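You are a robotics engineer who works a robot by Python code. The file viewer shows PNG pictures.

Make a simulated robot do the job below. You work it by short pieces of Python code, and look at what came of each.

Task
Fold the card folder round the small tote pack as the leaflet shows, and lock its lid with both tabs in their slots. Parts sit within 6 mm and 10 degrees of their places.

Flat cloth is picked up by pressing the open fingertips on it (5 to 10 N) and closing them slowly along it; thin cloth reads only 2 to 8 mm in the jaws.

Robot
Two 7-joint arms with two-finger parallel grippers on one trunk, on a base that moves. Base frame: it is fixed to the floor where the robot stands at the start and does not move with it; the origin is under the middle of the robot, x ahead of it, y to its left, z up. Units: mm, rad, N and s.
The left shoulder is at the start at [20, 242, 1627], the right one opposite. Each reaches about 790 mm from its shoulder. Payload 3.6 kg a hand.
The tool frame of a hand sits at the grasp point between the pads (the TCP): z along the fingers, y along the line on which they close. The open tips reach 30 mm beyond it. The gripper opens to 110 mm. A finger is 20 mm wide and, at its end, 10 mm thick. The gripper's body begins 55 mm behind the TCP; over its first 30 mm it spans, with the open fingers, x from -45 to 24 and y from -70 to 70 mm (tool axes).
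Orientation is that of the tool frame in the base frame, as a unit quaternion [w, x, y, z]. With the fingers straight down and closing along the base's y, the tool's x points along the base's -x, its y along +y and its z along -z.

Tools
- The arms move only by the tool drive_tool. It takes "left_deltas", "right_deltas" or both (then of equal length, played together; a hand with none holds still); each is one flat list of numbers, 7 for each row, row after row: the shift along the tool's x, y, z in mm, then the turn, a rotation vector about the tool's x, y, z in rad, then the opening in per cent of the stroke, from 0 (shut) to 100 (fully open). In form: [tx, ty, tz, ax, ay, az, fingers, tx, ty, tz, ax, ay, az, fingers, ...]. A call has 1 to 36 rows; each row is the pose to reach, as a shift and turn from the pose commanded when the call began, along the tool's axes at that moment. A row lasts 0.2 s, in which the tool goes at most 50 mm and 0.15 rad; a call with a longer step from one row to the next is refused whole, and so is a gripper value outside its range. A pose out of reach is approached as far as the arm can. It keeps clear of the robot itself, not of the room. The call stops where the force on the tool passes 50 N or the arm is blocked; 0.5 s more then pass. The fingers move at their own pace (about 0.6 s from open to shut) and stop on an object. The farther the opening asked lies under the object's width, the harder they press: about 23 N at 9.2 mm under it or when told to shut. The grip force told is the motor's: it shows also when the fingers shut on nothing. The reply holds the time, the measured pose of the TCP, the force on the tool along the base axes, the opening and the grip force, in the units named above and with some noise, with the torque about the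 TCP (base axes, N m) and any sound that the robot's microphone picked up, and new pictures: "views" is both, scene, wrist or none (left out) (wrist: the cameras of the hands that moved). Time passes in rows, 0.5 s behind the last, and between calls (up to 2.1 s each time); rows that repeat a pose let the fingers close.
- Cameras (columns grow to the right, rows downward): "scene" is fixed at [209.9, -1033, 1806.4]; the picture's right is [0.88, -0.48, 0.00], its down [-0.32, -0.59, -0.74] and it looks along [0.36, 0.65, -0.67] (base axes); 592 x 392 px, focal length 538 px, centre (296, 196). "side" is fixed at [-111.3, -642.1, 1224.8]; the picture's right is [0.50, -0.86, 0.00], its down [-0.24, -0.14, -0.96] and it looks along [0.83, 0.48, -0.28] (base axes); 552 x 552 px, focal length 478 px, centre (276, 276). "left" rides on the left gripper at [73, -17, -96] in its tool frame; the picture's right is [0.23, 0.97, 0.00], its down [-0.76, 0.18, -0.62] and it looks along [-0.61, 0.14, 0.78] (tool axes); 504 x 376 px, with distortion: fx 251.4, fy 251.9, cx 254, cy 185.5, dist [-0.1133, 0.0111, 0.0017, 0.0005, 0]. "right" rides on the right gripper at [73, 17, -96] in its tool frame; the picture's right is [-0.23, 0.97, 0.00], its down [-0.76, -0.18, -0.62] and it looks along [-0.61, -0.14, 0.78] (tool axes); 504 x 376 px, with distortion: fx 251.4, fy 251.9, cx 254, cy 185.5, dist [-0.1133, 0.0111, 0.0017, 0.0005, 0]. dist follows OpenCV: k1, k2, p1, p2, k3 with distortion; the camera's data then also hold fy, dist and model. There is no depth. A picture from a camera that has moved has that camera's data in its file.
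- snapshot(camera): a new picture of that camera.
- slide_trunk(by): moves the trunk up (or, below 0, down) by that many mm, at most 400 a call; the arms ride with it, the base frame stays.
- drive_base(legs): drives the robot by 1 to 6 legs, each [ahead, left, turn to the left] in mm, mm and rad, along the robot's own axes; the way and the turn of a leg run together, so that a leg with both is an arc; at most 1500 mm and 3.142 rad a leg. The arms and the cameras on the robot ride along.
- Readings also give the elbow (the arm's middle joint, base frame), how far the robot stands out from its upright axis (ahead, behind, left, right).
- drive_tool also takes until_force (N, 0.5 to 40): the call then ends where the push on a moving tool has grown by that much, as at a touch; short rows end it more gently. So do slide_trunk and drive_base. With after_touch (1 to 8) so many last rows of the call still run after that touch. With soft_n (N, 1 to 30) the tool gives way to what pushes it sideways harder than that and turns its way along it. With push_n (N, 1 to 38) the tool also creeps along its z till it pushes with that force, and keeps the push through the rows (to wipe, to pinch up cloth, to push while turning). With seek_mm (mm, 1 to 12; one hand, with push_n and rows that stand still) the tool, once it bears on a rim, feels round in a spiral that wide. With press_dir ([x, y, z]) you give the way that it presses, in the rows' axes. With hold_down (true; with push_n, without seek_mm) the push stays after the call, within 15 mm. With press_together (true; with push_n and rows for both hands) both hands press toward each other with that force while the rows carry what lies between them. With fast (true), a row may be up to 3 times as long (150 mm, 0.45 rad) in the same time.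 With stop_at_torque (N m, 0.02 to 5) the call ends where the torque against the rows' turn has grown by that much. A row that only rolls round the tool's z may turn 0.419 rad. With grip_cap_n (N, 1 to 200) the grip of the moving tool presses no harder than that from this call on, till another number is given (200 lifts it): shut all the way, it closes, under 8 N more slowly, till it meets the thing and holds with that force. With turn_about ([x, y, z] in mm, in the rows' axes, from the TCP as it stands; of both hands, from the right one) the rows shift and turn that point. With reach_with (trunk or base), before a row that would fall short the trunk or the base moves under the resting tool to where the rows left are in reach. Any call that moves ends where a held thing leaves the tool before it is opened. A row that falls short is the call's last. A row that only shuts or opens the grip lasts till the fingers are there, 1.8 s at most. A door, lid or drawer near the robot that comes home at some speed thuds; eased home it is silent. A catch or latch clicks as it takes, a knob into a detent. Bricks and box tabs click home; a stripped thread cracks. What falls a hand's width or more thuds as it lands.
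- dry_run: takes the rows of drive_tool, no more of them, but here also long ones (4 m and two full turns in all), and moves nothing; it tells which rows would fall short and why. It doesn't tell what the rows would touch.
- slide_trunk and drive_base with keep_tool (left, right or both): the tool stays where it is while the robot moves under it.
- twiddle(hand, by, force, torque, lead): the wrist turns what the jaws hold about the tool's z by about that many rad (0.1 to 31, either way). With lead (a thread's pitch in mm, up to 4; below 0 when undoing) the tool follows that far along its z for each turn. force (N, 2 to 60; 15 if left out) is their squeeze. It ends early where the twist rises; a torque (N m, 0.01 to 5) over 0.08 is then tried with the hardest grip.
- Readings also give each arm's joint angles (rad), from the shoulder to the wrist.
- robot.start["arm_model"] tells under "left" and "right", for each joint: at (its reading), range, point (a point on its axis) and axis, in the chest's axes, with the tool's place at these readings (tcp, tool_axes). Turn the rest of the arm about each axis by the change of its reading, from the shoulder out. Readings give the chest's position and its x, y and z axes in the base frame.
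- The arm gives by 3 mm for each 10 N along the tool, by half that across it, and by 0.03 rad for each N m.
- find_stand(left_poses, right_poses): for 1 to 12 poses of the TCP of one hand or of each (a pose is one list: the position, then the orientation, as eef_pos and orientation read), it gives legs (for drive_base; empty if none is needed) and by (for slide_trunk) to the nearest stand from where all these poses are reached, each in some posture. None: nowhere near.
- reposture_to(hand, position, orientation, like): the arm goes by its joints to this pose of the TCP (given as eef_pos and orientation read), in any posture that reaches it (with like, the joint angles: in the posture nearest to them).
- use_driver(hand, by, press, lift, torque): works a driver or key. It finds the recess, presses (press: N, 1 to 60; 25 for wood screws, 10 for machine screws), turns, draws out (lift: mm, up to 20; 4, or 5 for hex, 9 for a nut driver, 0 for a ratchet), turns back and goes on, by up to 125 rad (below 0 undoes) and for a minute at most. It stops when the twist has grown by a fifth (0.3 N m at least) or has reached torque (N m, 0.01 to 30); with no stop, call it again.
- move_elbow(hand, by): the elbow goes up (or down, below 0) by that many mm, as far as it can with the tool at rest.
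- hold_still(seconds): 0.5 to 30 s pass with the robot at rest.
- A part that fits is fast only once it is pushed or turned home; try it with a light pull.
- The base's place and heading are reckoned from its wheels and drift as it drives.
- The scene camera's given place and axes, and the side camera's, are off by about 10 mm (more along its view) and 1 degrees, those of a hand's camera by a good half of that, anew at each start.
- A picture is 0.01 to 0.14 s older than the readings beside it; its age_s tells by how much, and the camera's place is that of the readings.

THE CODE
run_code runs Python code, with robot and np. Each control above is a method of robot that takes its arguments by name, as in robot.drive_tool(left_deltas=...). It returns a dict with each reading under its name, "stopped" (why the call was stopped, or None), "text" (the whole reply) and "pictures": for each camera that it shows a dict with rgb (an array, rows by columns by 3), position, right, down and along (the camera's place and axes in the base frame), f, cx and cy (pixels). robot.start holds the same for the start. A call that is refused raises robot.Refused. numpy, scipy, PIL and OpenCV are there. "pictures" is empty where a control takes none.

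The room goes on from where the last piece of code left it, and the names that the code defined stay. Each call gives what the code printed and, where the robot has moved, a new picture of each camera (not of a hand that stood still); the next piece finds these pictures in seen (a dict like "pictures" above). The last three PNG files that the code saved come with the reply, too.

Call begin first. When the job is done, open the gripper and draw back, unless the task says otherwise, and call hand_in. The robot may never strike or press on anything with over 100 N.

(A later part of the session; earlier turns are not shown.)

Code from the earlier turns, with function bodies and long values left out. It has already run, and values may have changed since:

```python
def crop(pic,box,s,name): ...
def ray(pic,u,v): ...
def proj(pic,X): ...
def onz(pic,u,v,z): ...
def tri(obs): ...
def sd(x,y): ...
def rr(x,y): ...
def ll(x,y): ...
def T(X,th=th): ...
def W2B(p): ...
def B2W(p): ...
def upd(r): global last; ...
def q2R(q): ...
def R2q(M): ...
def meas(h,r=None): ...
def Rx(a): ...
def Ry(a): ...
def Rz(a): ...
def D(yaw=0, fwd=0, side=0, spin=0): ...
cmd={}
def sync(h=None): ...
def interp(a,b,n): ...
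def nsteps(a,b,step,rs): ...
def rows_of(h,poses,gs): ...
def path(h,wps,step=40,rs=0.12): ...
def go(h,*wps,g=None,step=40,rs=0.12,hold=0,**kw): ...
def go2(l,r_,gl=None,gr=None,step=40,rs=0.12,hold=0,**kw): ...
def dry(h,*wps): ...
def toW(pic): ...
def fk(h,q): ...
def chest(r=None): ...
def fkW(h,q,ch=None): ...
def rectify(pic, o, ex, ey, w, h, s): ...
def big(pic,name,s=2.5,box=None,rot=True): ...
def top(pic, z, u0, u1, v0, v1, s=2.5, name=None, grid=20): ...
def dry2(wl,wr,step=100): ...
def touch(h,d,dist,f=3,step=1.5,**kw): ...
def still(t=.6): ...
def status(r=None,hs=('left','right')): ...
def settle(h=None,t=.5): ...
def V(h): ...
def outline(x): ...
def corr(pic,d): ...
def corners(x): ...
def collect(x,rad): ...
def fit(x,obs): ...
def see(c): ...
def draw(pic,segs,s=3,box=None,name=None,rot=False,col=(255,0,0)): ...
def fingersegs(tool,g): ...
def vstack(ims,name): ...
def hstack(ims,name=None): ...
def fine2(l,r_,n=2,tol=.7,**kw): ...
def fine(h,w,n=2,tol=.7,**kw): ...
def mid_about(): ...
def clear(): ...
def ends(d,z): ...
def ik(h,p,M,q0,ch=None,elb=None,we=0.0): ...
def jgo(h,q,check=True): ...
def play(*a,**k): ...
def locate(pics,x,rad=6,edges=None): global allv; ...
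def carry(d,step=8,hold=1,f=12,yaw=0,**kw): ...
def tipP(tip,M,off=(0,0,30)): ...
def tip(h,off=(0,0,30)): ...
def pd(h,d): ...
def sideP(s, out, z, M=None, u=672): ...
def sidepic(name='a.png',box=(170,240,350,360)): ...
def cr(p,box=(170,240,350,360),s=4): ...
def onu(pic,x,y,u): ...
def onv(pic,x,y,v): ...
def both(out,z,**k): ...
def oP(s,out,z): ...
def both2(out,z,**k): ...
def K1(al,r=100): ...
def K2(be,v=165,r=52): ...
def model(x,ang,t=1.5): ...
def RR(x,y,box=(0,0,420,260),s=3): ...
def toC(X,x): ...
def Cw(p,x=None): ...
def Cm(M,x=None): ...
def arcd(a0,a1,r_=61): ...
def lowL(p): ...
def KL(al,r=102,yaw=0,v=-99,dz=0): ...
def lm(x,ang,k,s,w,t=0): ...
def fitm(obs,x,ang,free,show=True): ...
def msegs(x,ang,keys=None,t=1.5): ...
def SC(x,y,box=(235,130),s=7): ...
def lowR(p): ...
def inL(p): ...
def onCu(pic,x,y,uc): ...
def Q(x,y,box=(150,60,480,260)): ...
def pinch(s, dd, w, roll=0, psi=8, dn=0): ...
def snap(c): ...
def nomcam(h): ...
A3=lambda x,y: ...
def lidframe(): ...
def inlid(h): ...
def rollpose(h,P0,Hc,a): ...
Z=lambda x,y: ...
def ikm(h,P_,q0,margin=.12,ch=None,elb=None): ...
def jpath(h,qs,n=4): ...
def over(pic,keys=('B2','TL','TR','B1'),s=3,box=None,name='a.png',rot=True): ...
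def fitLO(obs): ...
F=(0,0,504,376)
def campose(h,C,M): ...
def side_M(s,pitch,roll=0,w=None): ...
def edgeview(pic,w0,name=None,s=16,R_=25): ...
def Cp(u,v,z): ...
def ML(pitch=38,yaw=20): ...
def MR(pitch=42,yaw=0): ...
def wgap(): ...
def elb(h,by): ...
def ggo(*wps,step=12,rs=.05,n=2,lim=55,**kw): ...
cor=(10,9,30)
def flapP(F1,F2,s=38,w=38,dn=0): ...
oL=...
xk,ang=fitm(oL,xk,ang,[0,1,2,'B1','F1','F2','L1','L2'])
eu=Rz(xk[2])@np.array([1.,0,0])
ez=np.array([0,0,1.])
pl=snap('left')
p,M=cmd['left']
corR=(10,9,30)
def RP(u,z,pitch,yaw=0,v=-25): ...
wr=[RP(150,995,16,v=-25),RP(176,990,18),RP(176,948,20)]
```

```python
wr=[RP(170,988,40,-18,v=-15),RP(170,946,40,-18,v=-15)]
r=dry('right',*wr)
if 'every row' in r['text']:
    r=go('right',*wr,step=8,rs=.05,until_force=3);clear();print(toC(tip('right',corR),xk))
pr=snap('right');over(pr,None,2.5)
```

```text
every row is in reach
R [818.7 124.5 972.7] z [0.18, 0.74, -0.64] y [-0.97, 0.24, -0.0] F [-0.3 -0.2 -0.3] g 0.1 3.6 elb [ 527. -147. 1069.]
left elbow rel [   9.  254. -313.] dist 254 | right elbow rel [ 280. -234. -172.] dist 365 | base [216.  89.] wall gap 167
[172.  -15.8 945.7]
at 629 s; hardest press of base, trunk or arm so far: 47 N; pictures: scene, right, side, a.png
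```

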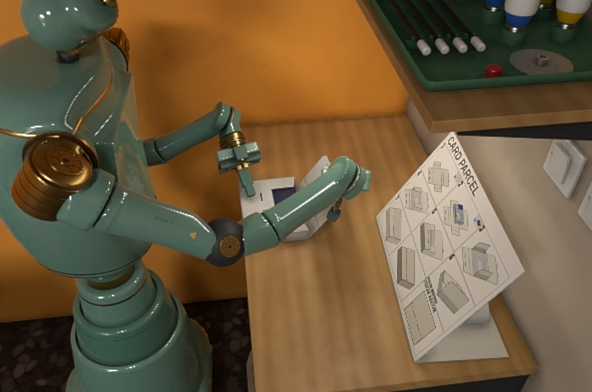

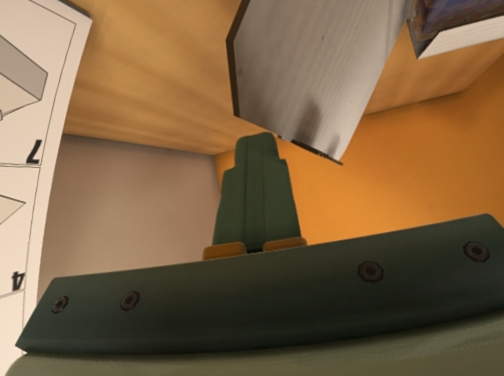

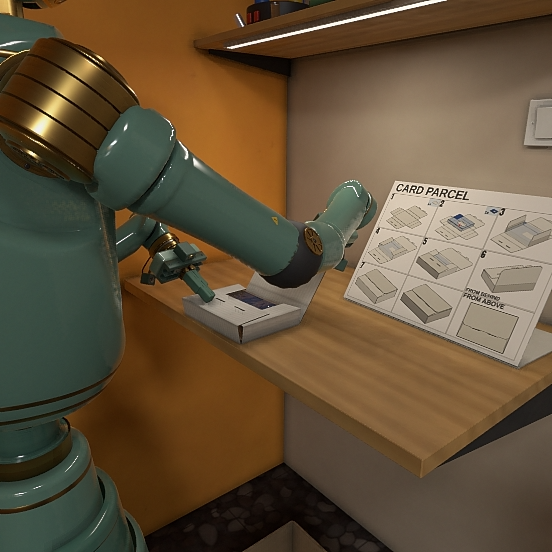

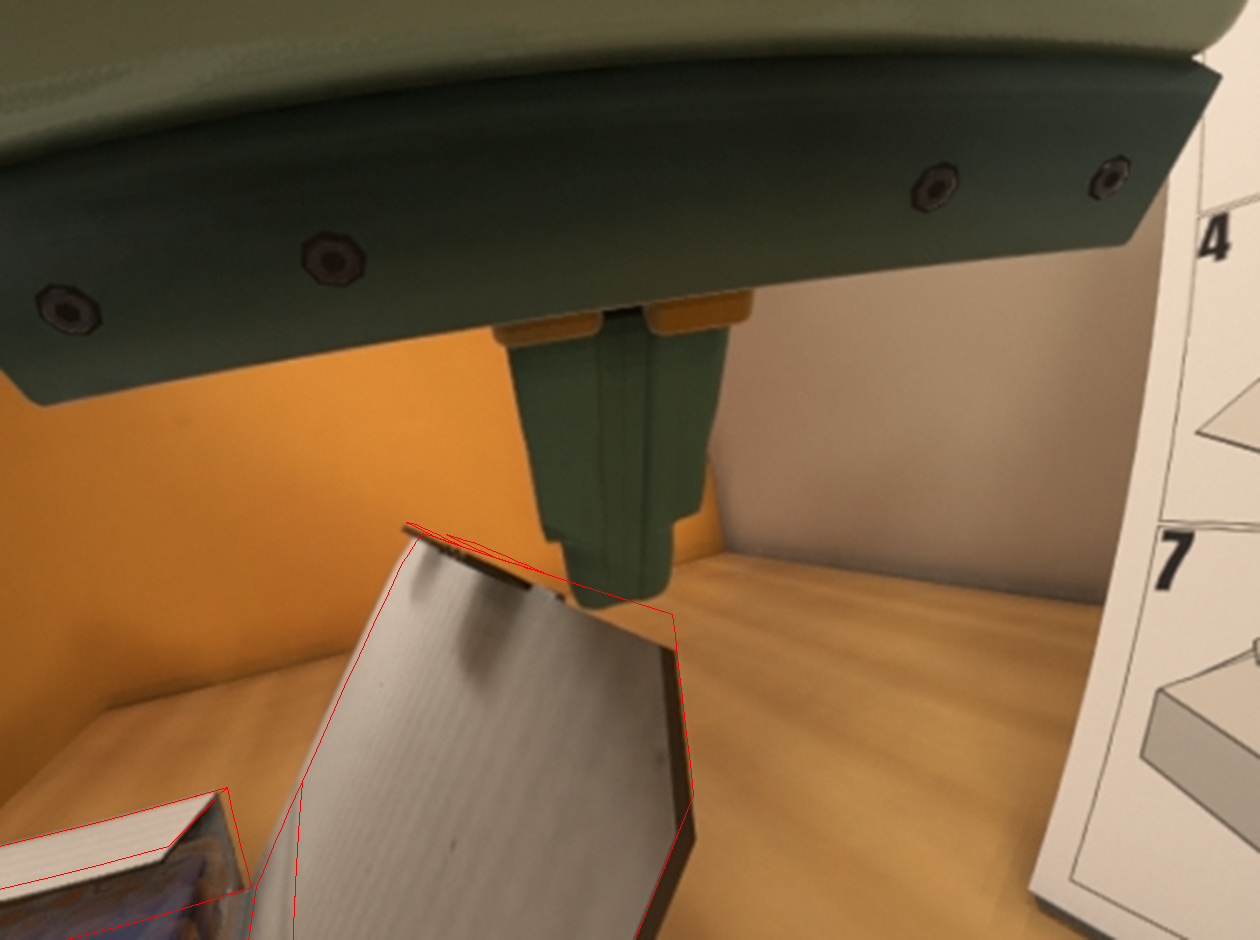

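```python
def arcP(a,r=68,pitch=40,yaw=-5,v=-15,hu=73,hz=891.5): return RP(hu+r*np.cos(np.radians(a))+.8*np.sin(np.radians(a)),hz+r*np.sin(np.radians(a))-.8*np.cos(np.radians(a)),pitch,yaw,v)
wr=[RP(155,944,40,-15,-15),RP(115,952,40,-8,-15),arcP(90),arcP(100),arcP(110),arcP(120)]
r=go('right',*wr,step=4,rs=.04,until_force=6);clear();status(hs=['left'])
pr=snap('right');pl=snap('left');big(pr,'a.png',2);big(pl,'b.png',2);sidepic('c.png',(150,220,350,360))
```

```text
R [802.4 121.6 971.4] z [0.14, 0.75, -0.64] y [-0.98, 0.18, -0.0] F [1.6 0.1 0.5] g 0.1 3.3 elb [ 525. -158. 1061.]
STOPPED stopped in row 7 (right hand): the force on the tool changed by as much as 
left elbow rel [   7.  248. -314.] dist 248 | right elbow rel [ 277. -245. -180.] dist 370 | base [215.  89.] wall gap 167
L [579.2 198.  916.2] z [0.27, -0.77, -0.58] y [0.94, 0.33, -0.0] F [-0.2 -0.2  1.9] g 0.0 17.9 elb [255. 335. 928.]
STOPPED stopped in row 7 (right hand): the force on the tool changed by as much as
at 631 s; hardest press of base, trunk or arm so far: 47 N; pictures: scene, right, side, a.png, b.png, c.png
```

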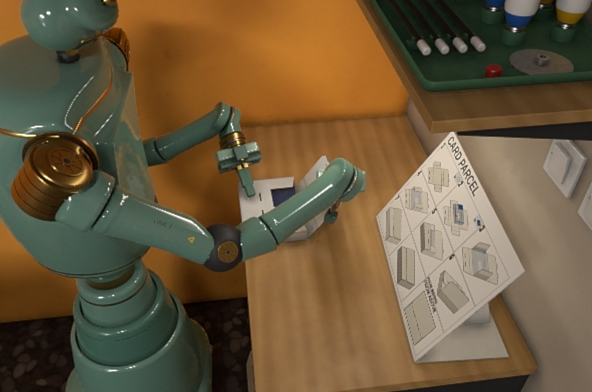

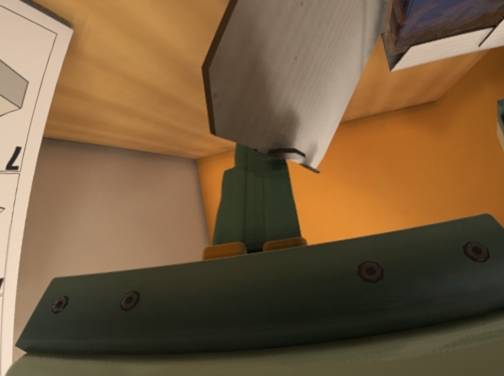

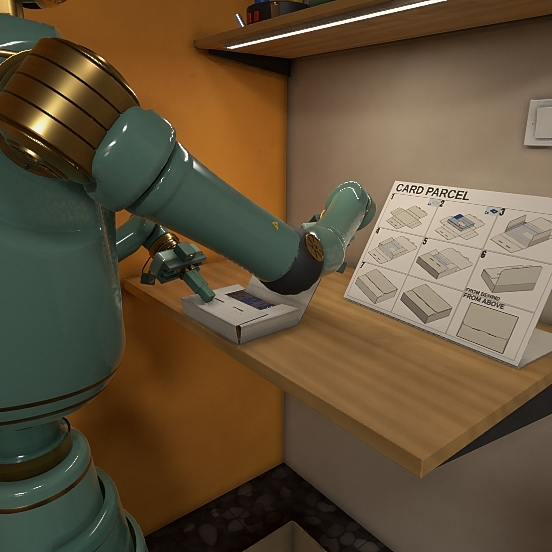

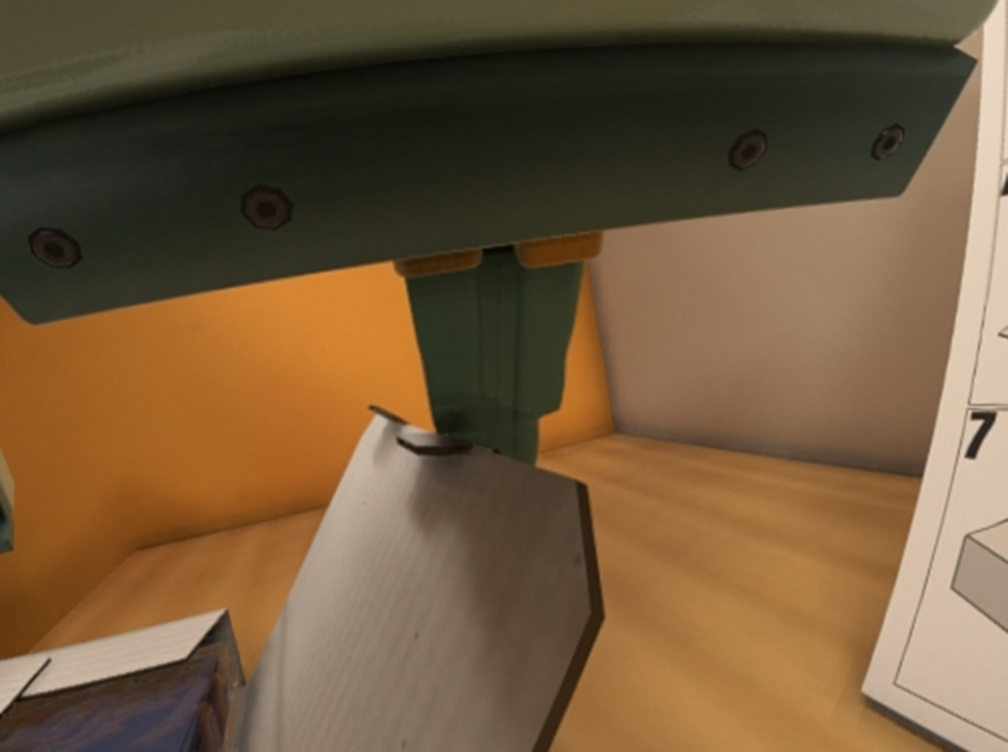

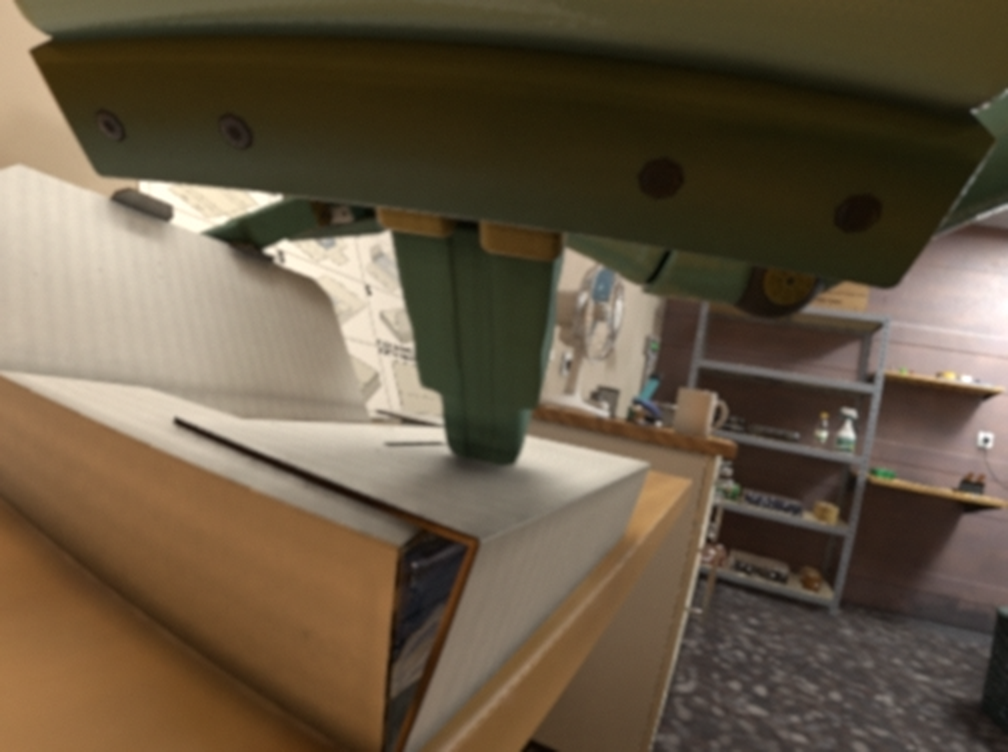

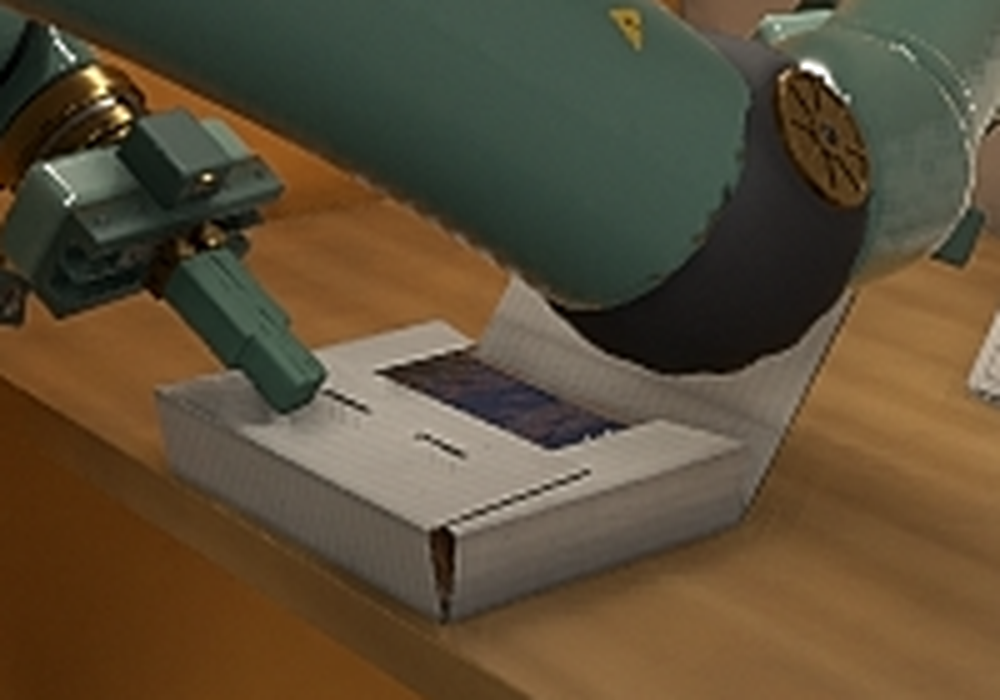

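```python
print(toC(tip('right',corR),xk))
p,M=cmd['right'];go('right',(p+eu*14,M),step=3)
pr=snap('right');pl=snap('left');big(pr,'a.png',2.5);big(pl,'b.png',2.5)
```

```text
[154.3 -17.9 944.4]
R [816.2 123.4 971.2] z [0.13, 0.75, -0.65] y [-0.99, 0.17, -0.0] F [-0.4  0.1  0.5] g 0.1 3.6 elb [ 529. -147. 1073.]
at 633 s; hardest press of base, trunk or arm so far: 47 N; pictures: scene, right, side, a.png, b.png
```

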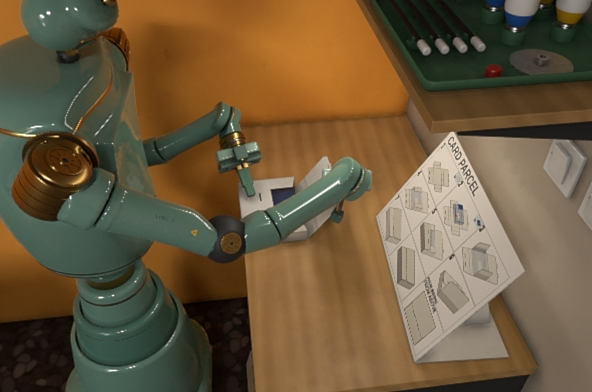

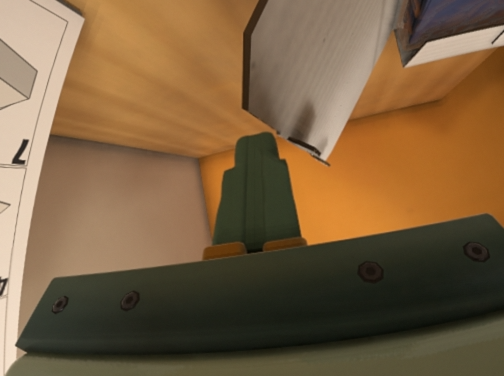

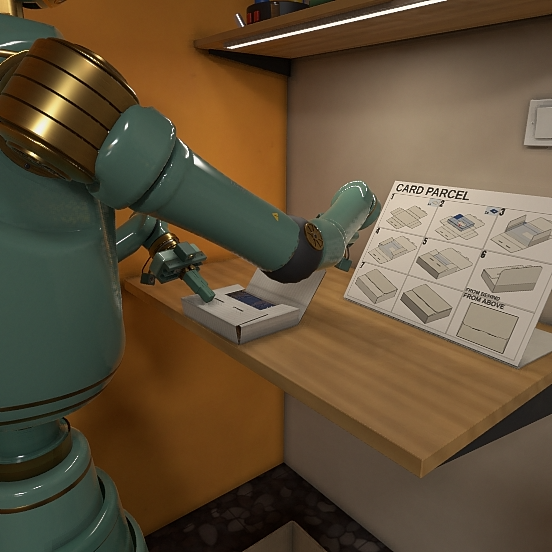

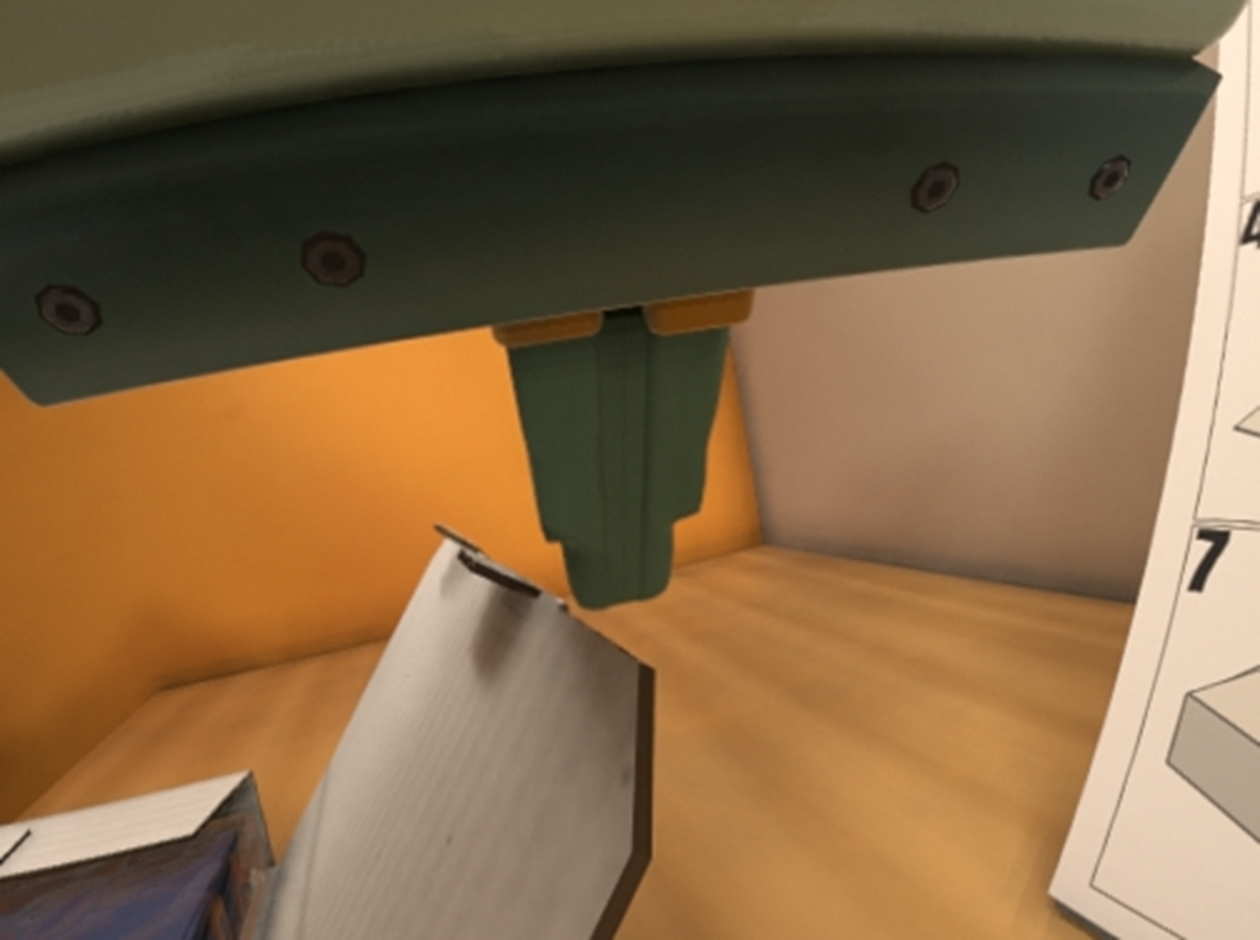

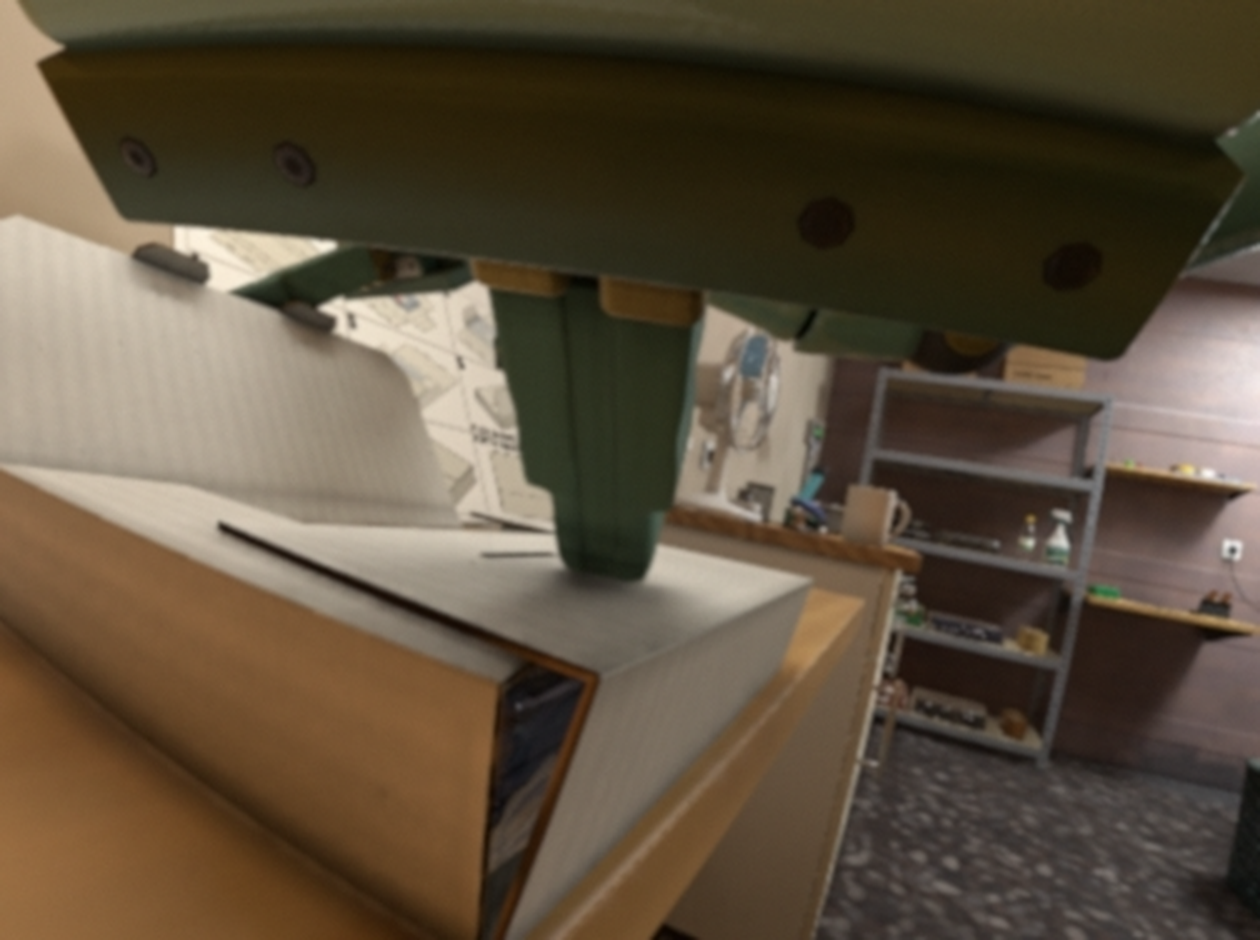

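```python
pr=snap('right');bq=(260,110,350,190);big(pr,'a.png',11,bq)
o=[(pr,*RR(646,665,F,2.5),'B2',96,-86.6),(pr,*RR(642,855,F,2.5),'B2',83.6,-99),(pr,*RR(447,540,F,2.5),'B2',96,86.6),(pl,*RR(18,217,F,2.5),'B2',96,86.6),(pl,*RR(385,353,F,2.5),'B2',96,-86.6),(pl,*RR(220,526,F,2.5),'F2',81.5,91.7),(pl,*RR(592,677,F,2.5),'F2',0,99),(pl,*RR(808,583,F,2.5),'F2',0,-99),(pl,*RR(498,684,F,2.5),'L1',35.6,-72.5),(pr,*RR(248,772,F,2.5),'L1',35.6,72.5)]
xk,ang=fitm(o,xk,ang,[0,1,2,'B1','F1','F2','L1'])
LO=np.zeros(3);LO=fitLO(o[:3])
hstack([edgeview(pr,-48.5),edgeview(pr,17.5)]).save('b.png');over(pr,s=11,box=bq,name='c.png')
```

```text
[634.4 148.5   2.2] {'R1': 82.3, 'R2': 76.1, 'L1': 81.1, 'L2': 98.8, 'F1': 81.3, 'F2': 99.7, 'B1': 49.9, 'B2': 0.0, 'T': 0.0, 'TR': 90.0, 'TL': 88.0} res [-2.  1.  2. -0. -7.  2. -0. -2. -0. -1.  4.  0. -1.  2. -6.  1. -1. -1. -2.  2.]
LO [-0.2  0.1 -0.2] change d,n,w [-0.2 -0.   0.1] res [-1.3  0.4  2.3 -0.9 -6.5  2.2]
at 633 s; hardest press of base, trunk or arm so far: 47 N; pictures: a.png, b.png, c.png
```

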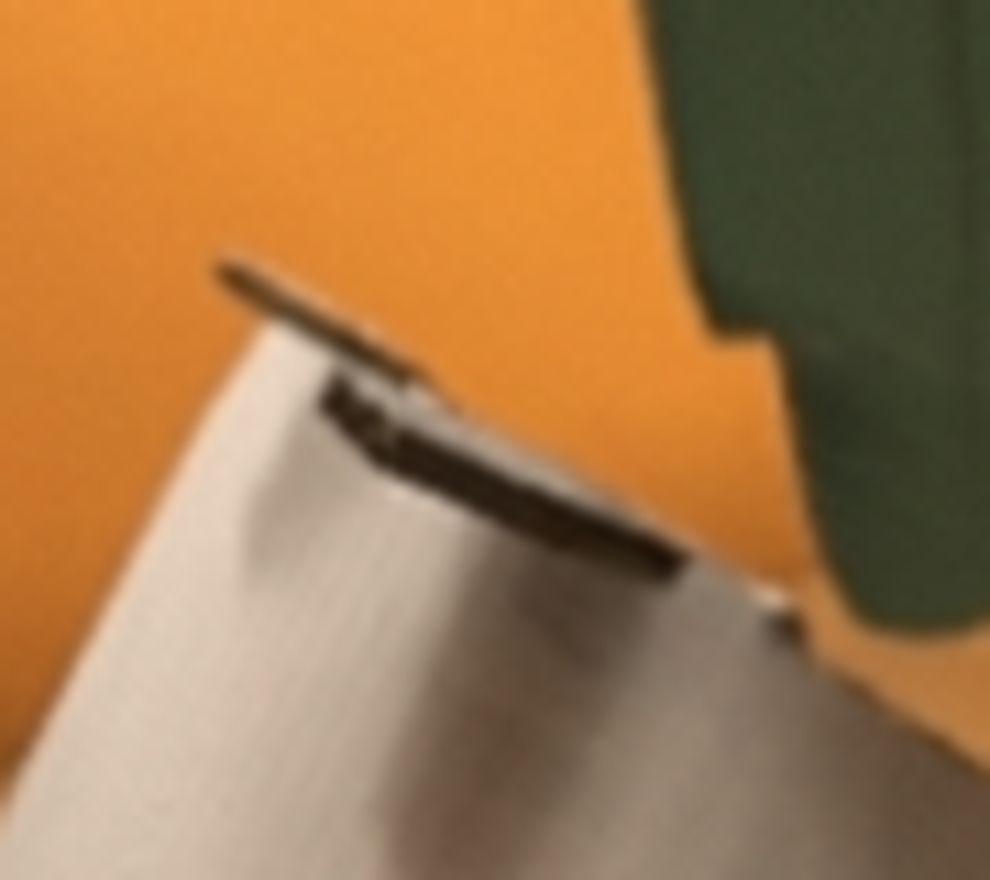

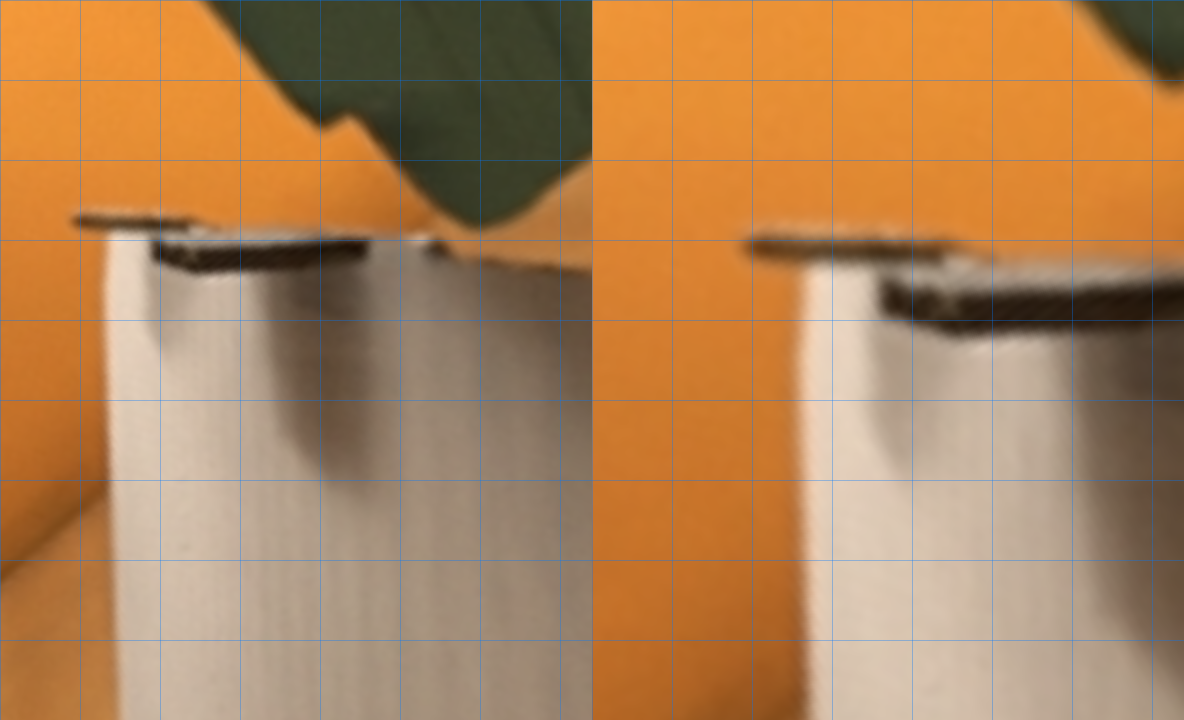

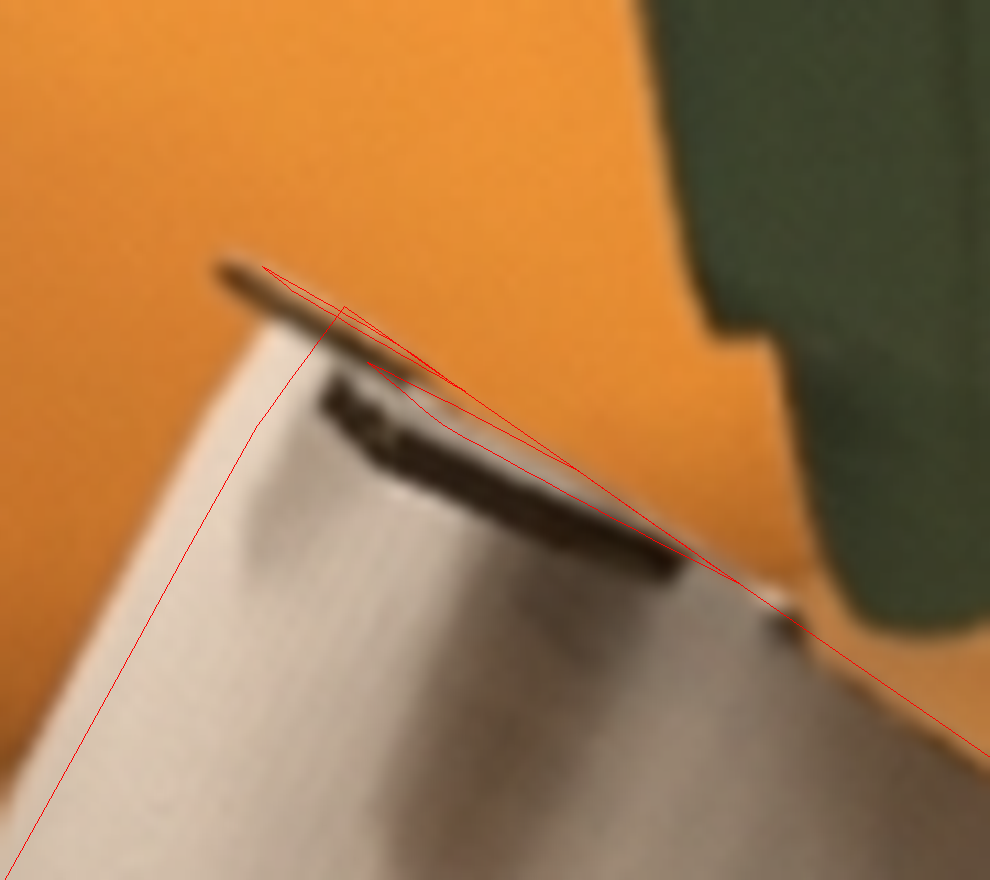

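```python
LO=np.zeros(3);print(toC(tip('right',corR),xk))
def edgeP(a,yaw,du=7): return RP(74.2+135.5*np.cos(np.radians(a))+du,851.5+135.5*np.sin(np.radians(a))-14,40,yaw,2)
wr=[edgeP(50,-12,14),edgeP(53,-12),edgeP(60,-10),edgeP(68,-8),edgeP(76,-6),edgeP(84,-5,6),edgeP(92,-5,5),arcP(108,80,v=2)]
r=dry('right',*wr)
r=go('right',*wr,step=4,rs=.04,until_force=5);clear();status(hs=['left']);print(toC(tip('right',corR),xk))
pr=snap('right');pl=snap('left');big(pr,'a.png',2);big(pl,'b.png',2);sidepic('c.png',(150,220,350,360))
```

```text
[175.3 -14.2 944.2]
every row is in reach
R [691.  135.9 993.8] z [0.03, 0.76, -0.65] y [-1.0, 0.04, -0.0] F [ 1.  -0.8 -0.4] g 0.1 3.2 elb [ 487. -201. 1025.]
left elbow rel [   7.  248. -315.] dist 248 | right elbow rel [ 240. -289. -217.] dist 375 | base [216.  89.] wall gap 167
L [579.3 198.  916.4] z [0.27, -0.77, -0.58] y [0.94, 0.33, -0.0] F [-0.1 -0.5  3.7] g 0.0 18.8 elb [255. 336. 926.]
[ 48.5   2.2 966.7]
at 642 s; hardest press of base, trunk or arm so far: 47 N; pictures: scene, right, side, a.png, b.png, c.png
```

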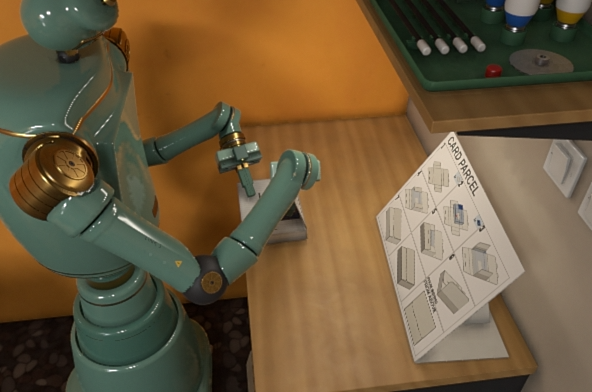

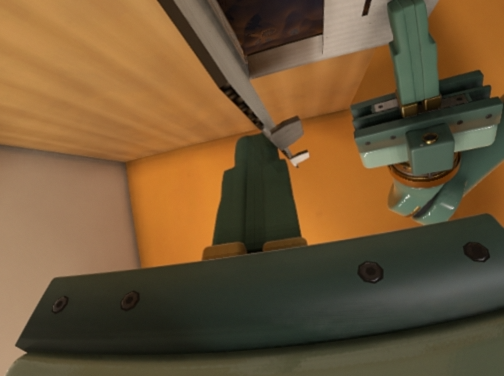

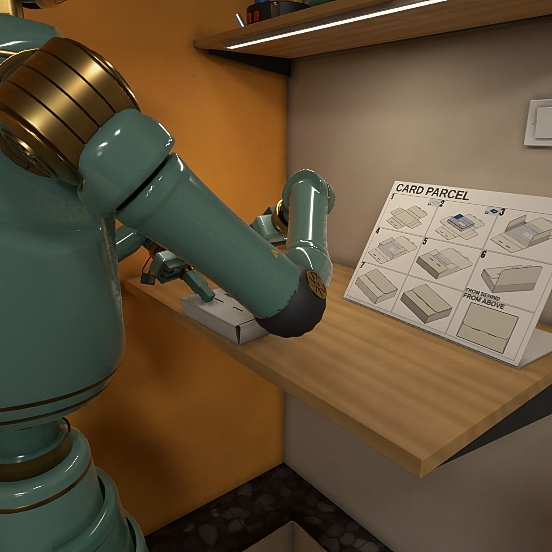

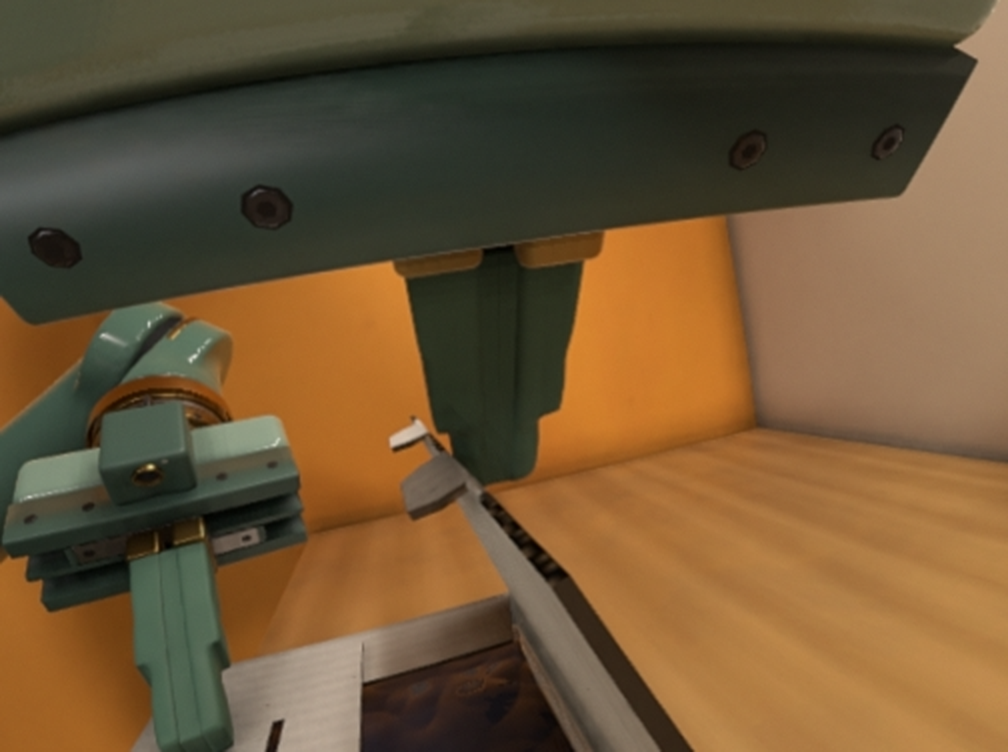

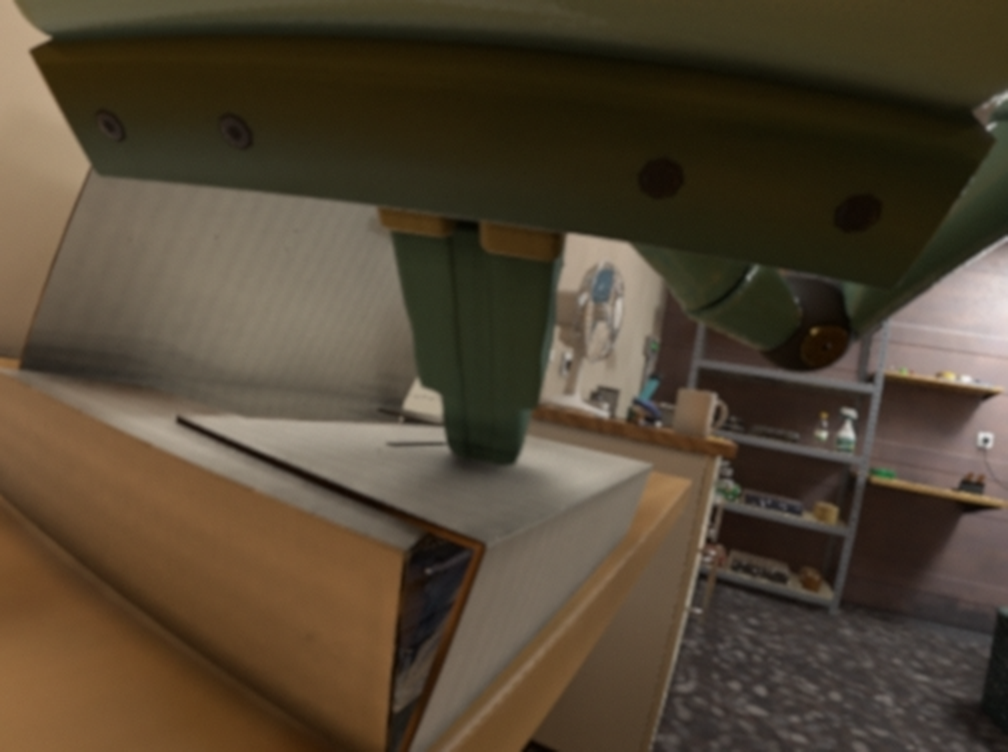

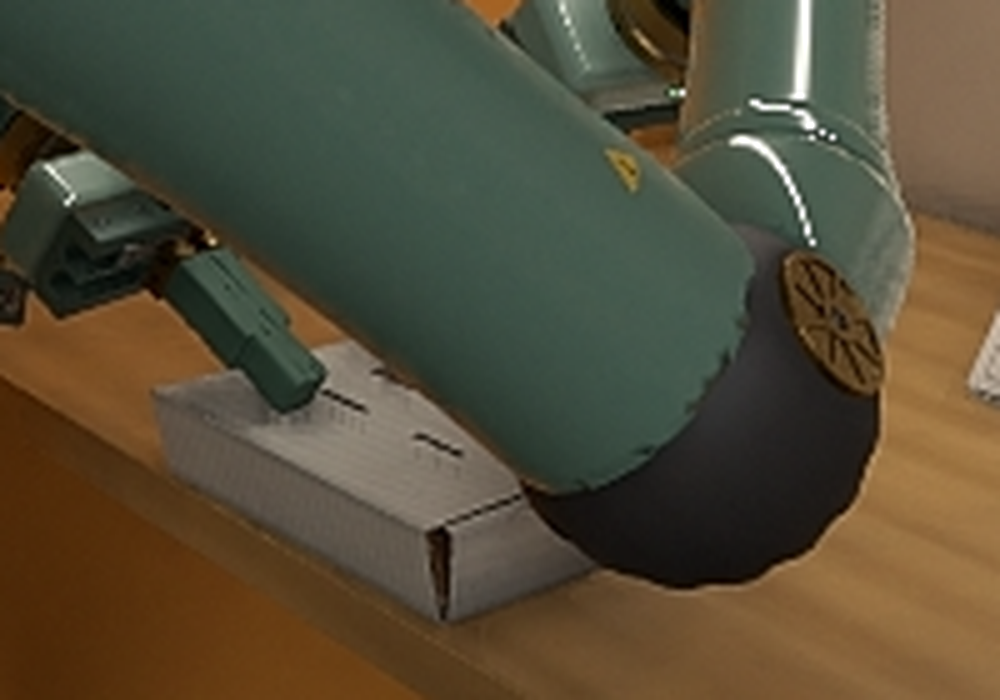

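```python
p,M=meas('left')
pts=np.array([toC(p+M@np.array([x,y,z]),xk) for x in np.linspace(-45,24,12) for y in np.linspace(-70,70,20) for z in(-55,-70,-85)])
ins=pts[pts[:,1]<102];print('min radius from lid hinge',np.hypot(ins[:,0]-73,ins[:,2]-891.5).min())
r=play(Rr=[arcP(a,80,v=2-(a-108)*.25) for a in np.arange(111,166,3)],until_force=5);clear();status(hs=['left']);print(toC(tip('right',corR),xk))
pr=snap('right');pl=snap('left');big(pr,'a.png',2.5);big(pl,'b.png',2.5)
```

```text
min radius from lid hinge 103.36901640487942
R [638.2 119.  941. ] z [0.03, 0.76, -0.64] y [-1.0, 0.04, -0.0] F [-0.3  0.2  1. ] g 0.1 3.4 elb [ 438. -228.  988.]
left elbow rel [  11.  249. -313.] dist 249 | right elbow rel [ 191. -316. -254.] dist 369 | base [216.  89.] wall gap 167
L [579.1 198.1 916.2] z [0.27, -0.77, -0.58] y [0.94, 0.33, -0.0] F [-0.5  0.1  2.9] g 0.0 17.8 elb [258. 336. 929.]
[ -4.9 -12.5 914. ]
at 646 s; hardest press of base, trunk or arm so far: 47 N; pictures: scene, right, side, a.png, b.png
```

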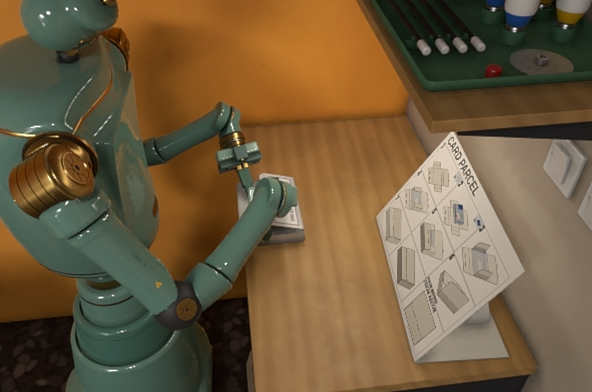

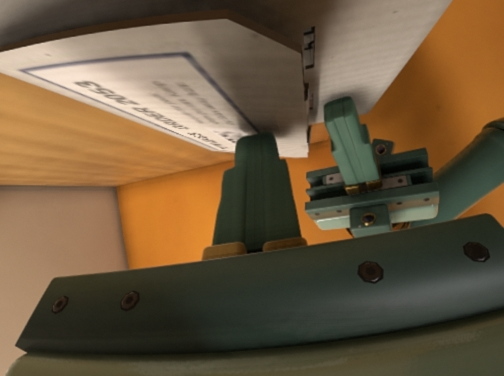

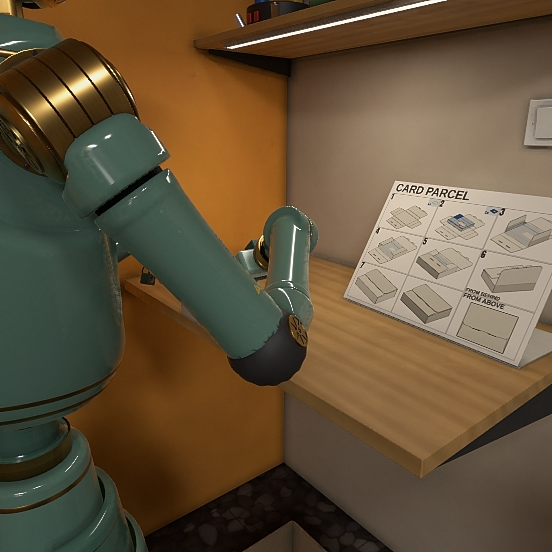

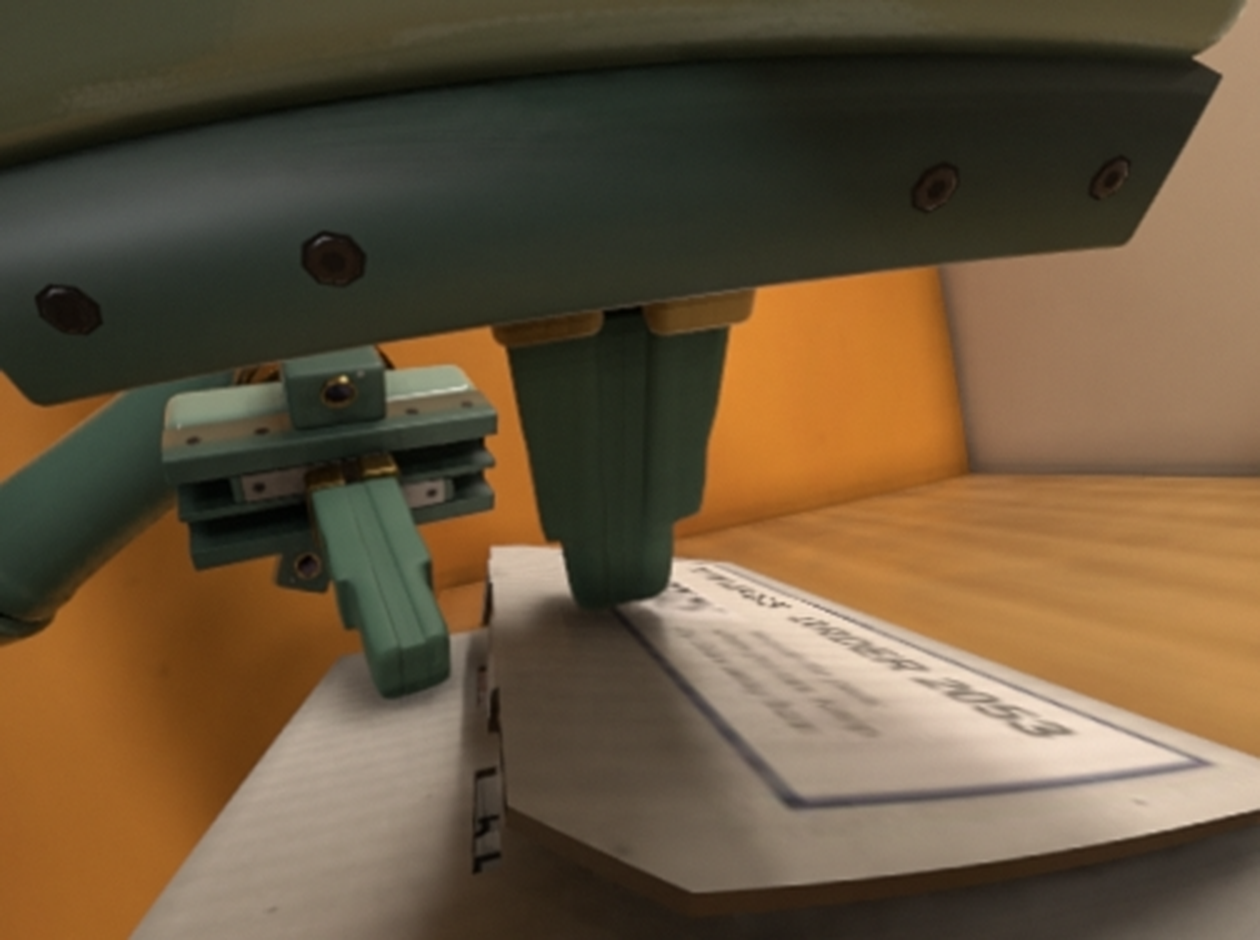

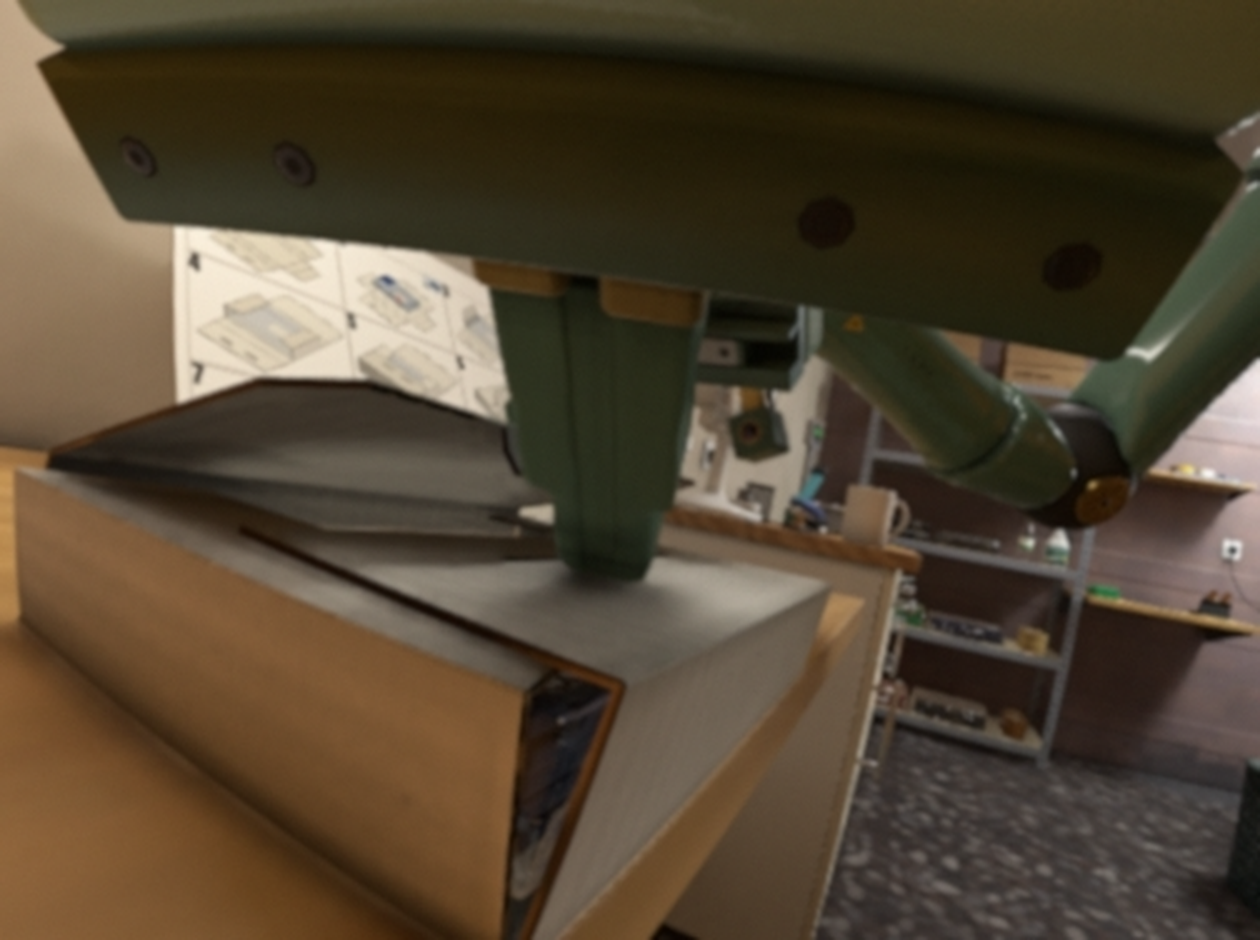

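```python
r=play(Rr=[arcP(a,80+(a-165)*.8,v=-12,yaw=-5-(a-165)*.5) for a in np.arange(166,172.1,1)],until_force=4);print(toC(tip('right',corR),xk))
pr=snap('right');pl=snap('left');bs=(260,0,360,150);big(pr,'a.png',7,bs);big(pl,'b.png',2.5);print(toC(pr['position'],xk))
```

```text
R [629.8 116.7 931.4] z [0.07, 0.76, -0.64] y [-1.0, 0.1, -0.0] F [-0.4  0.8  0.9] g 0.1 3.6 elb [ 423. -230.  980.]
[-12.5 -14.  904.5]
[ -34.9 -142.   935.4]
at 648 s; hardest press of base, trunk or arm so far: 47 N; pictures: scene, right, side, a.png, b.png
```

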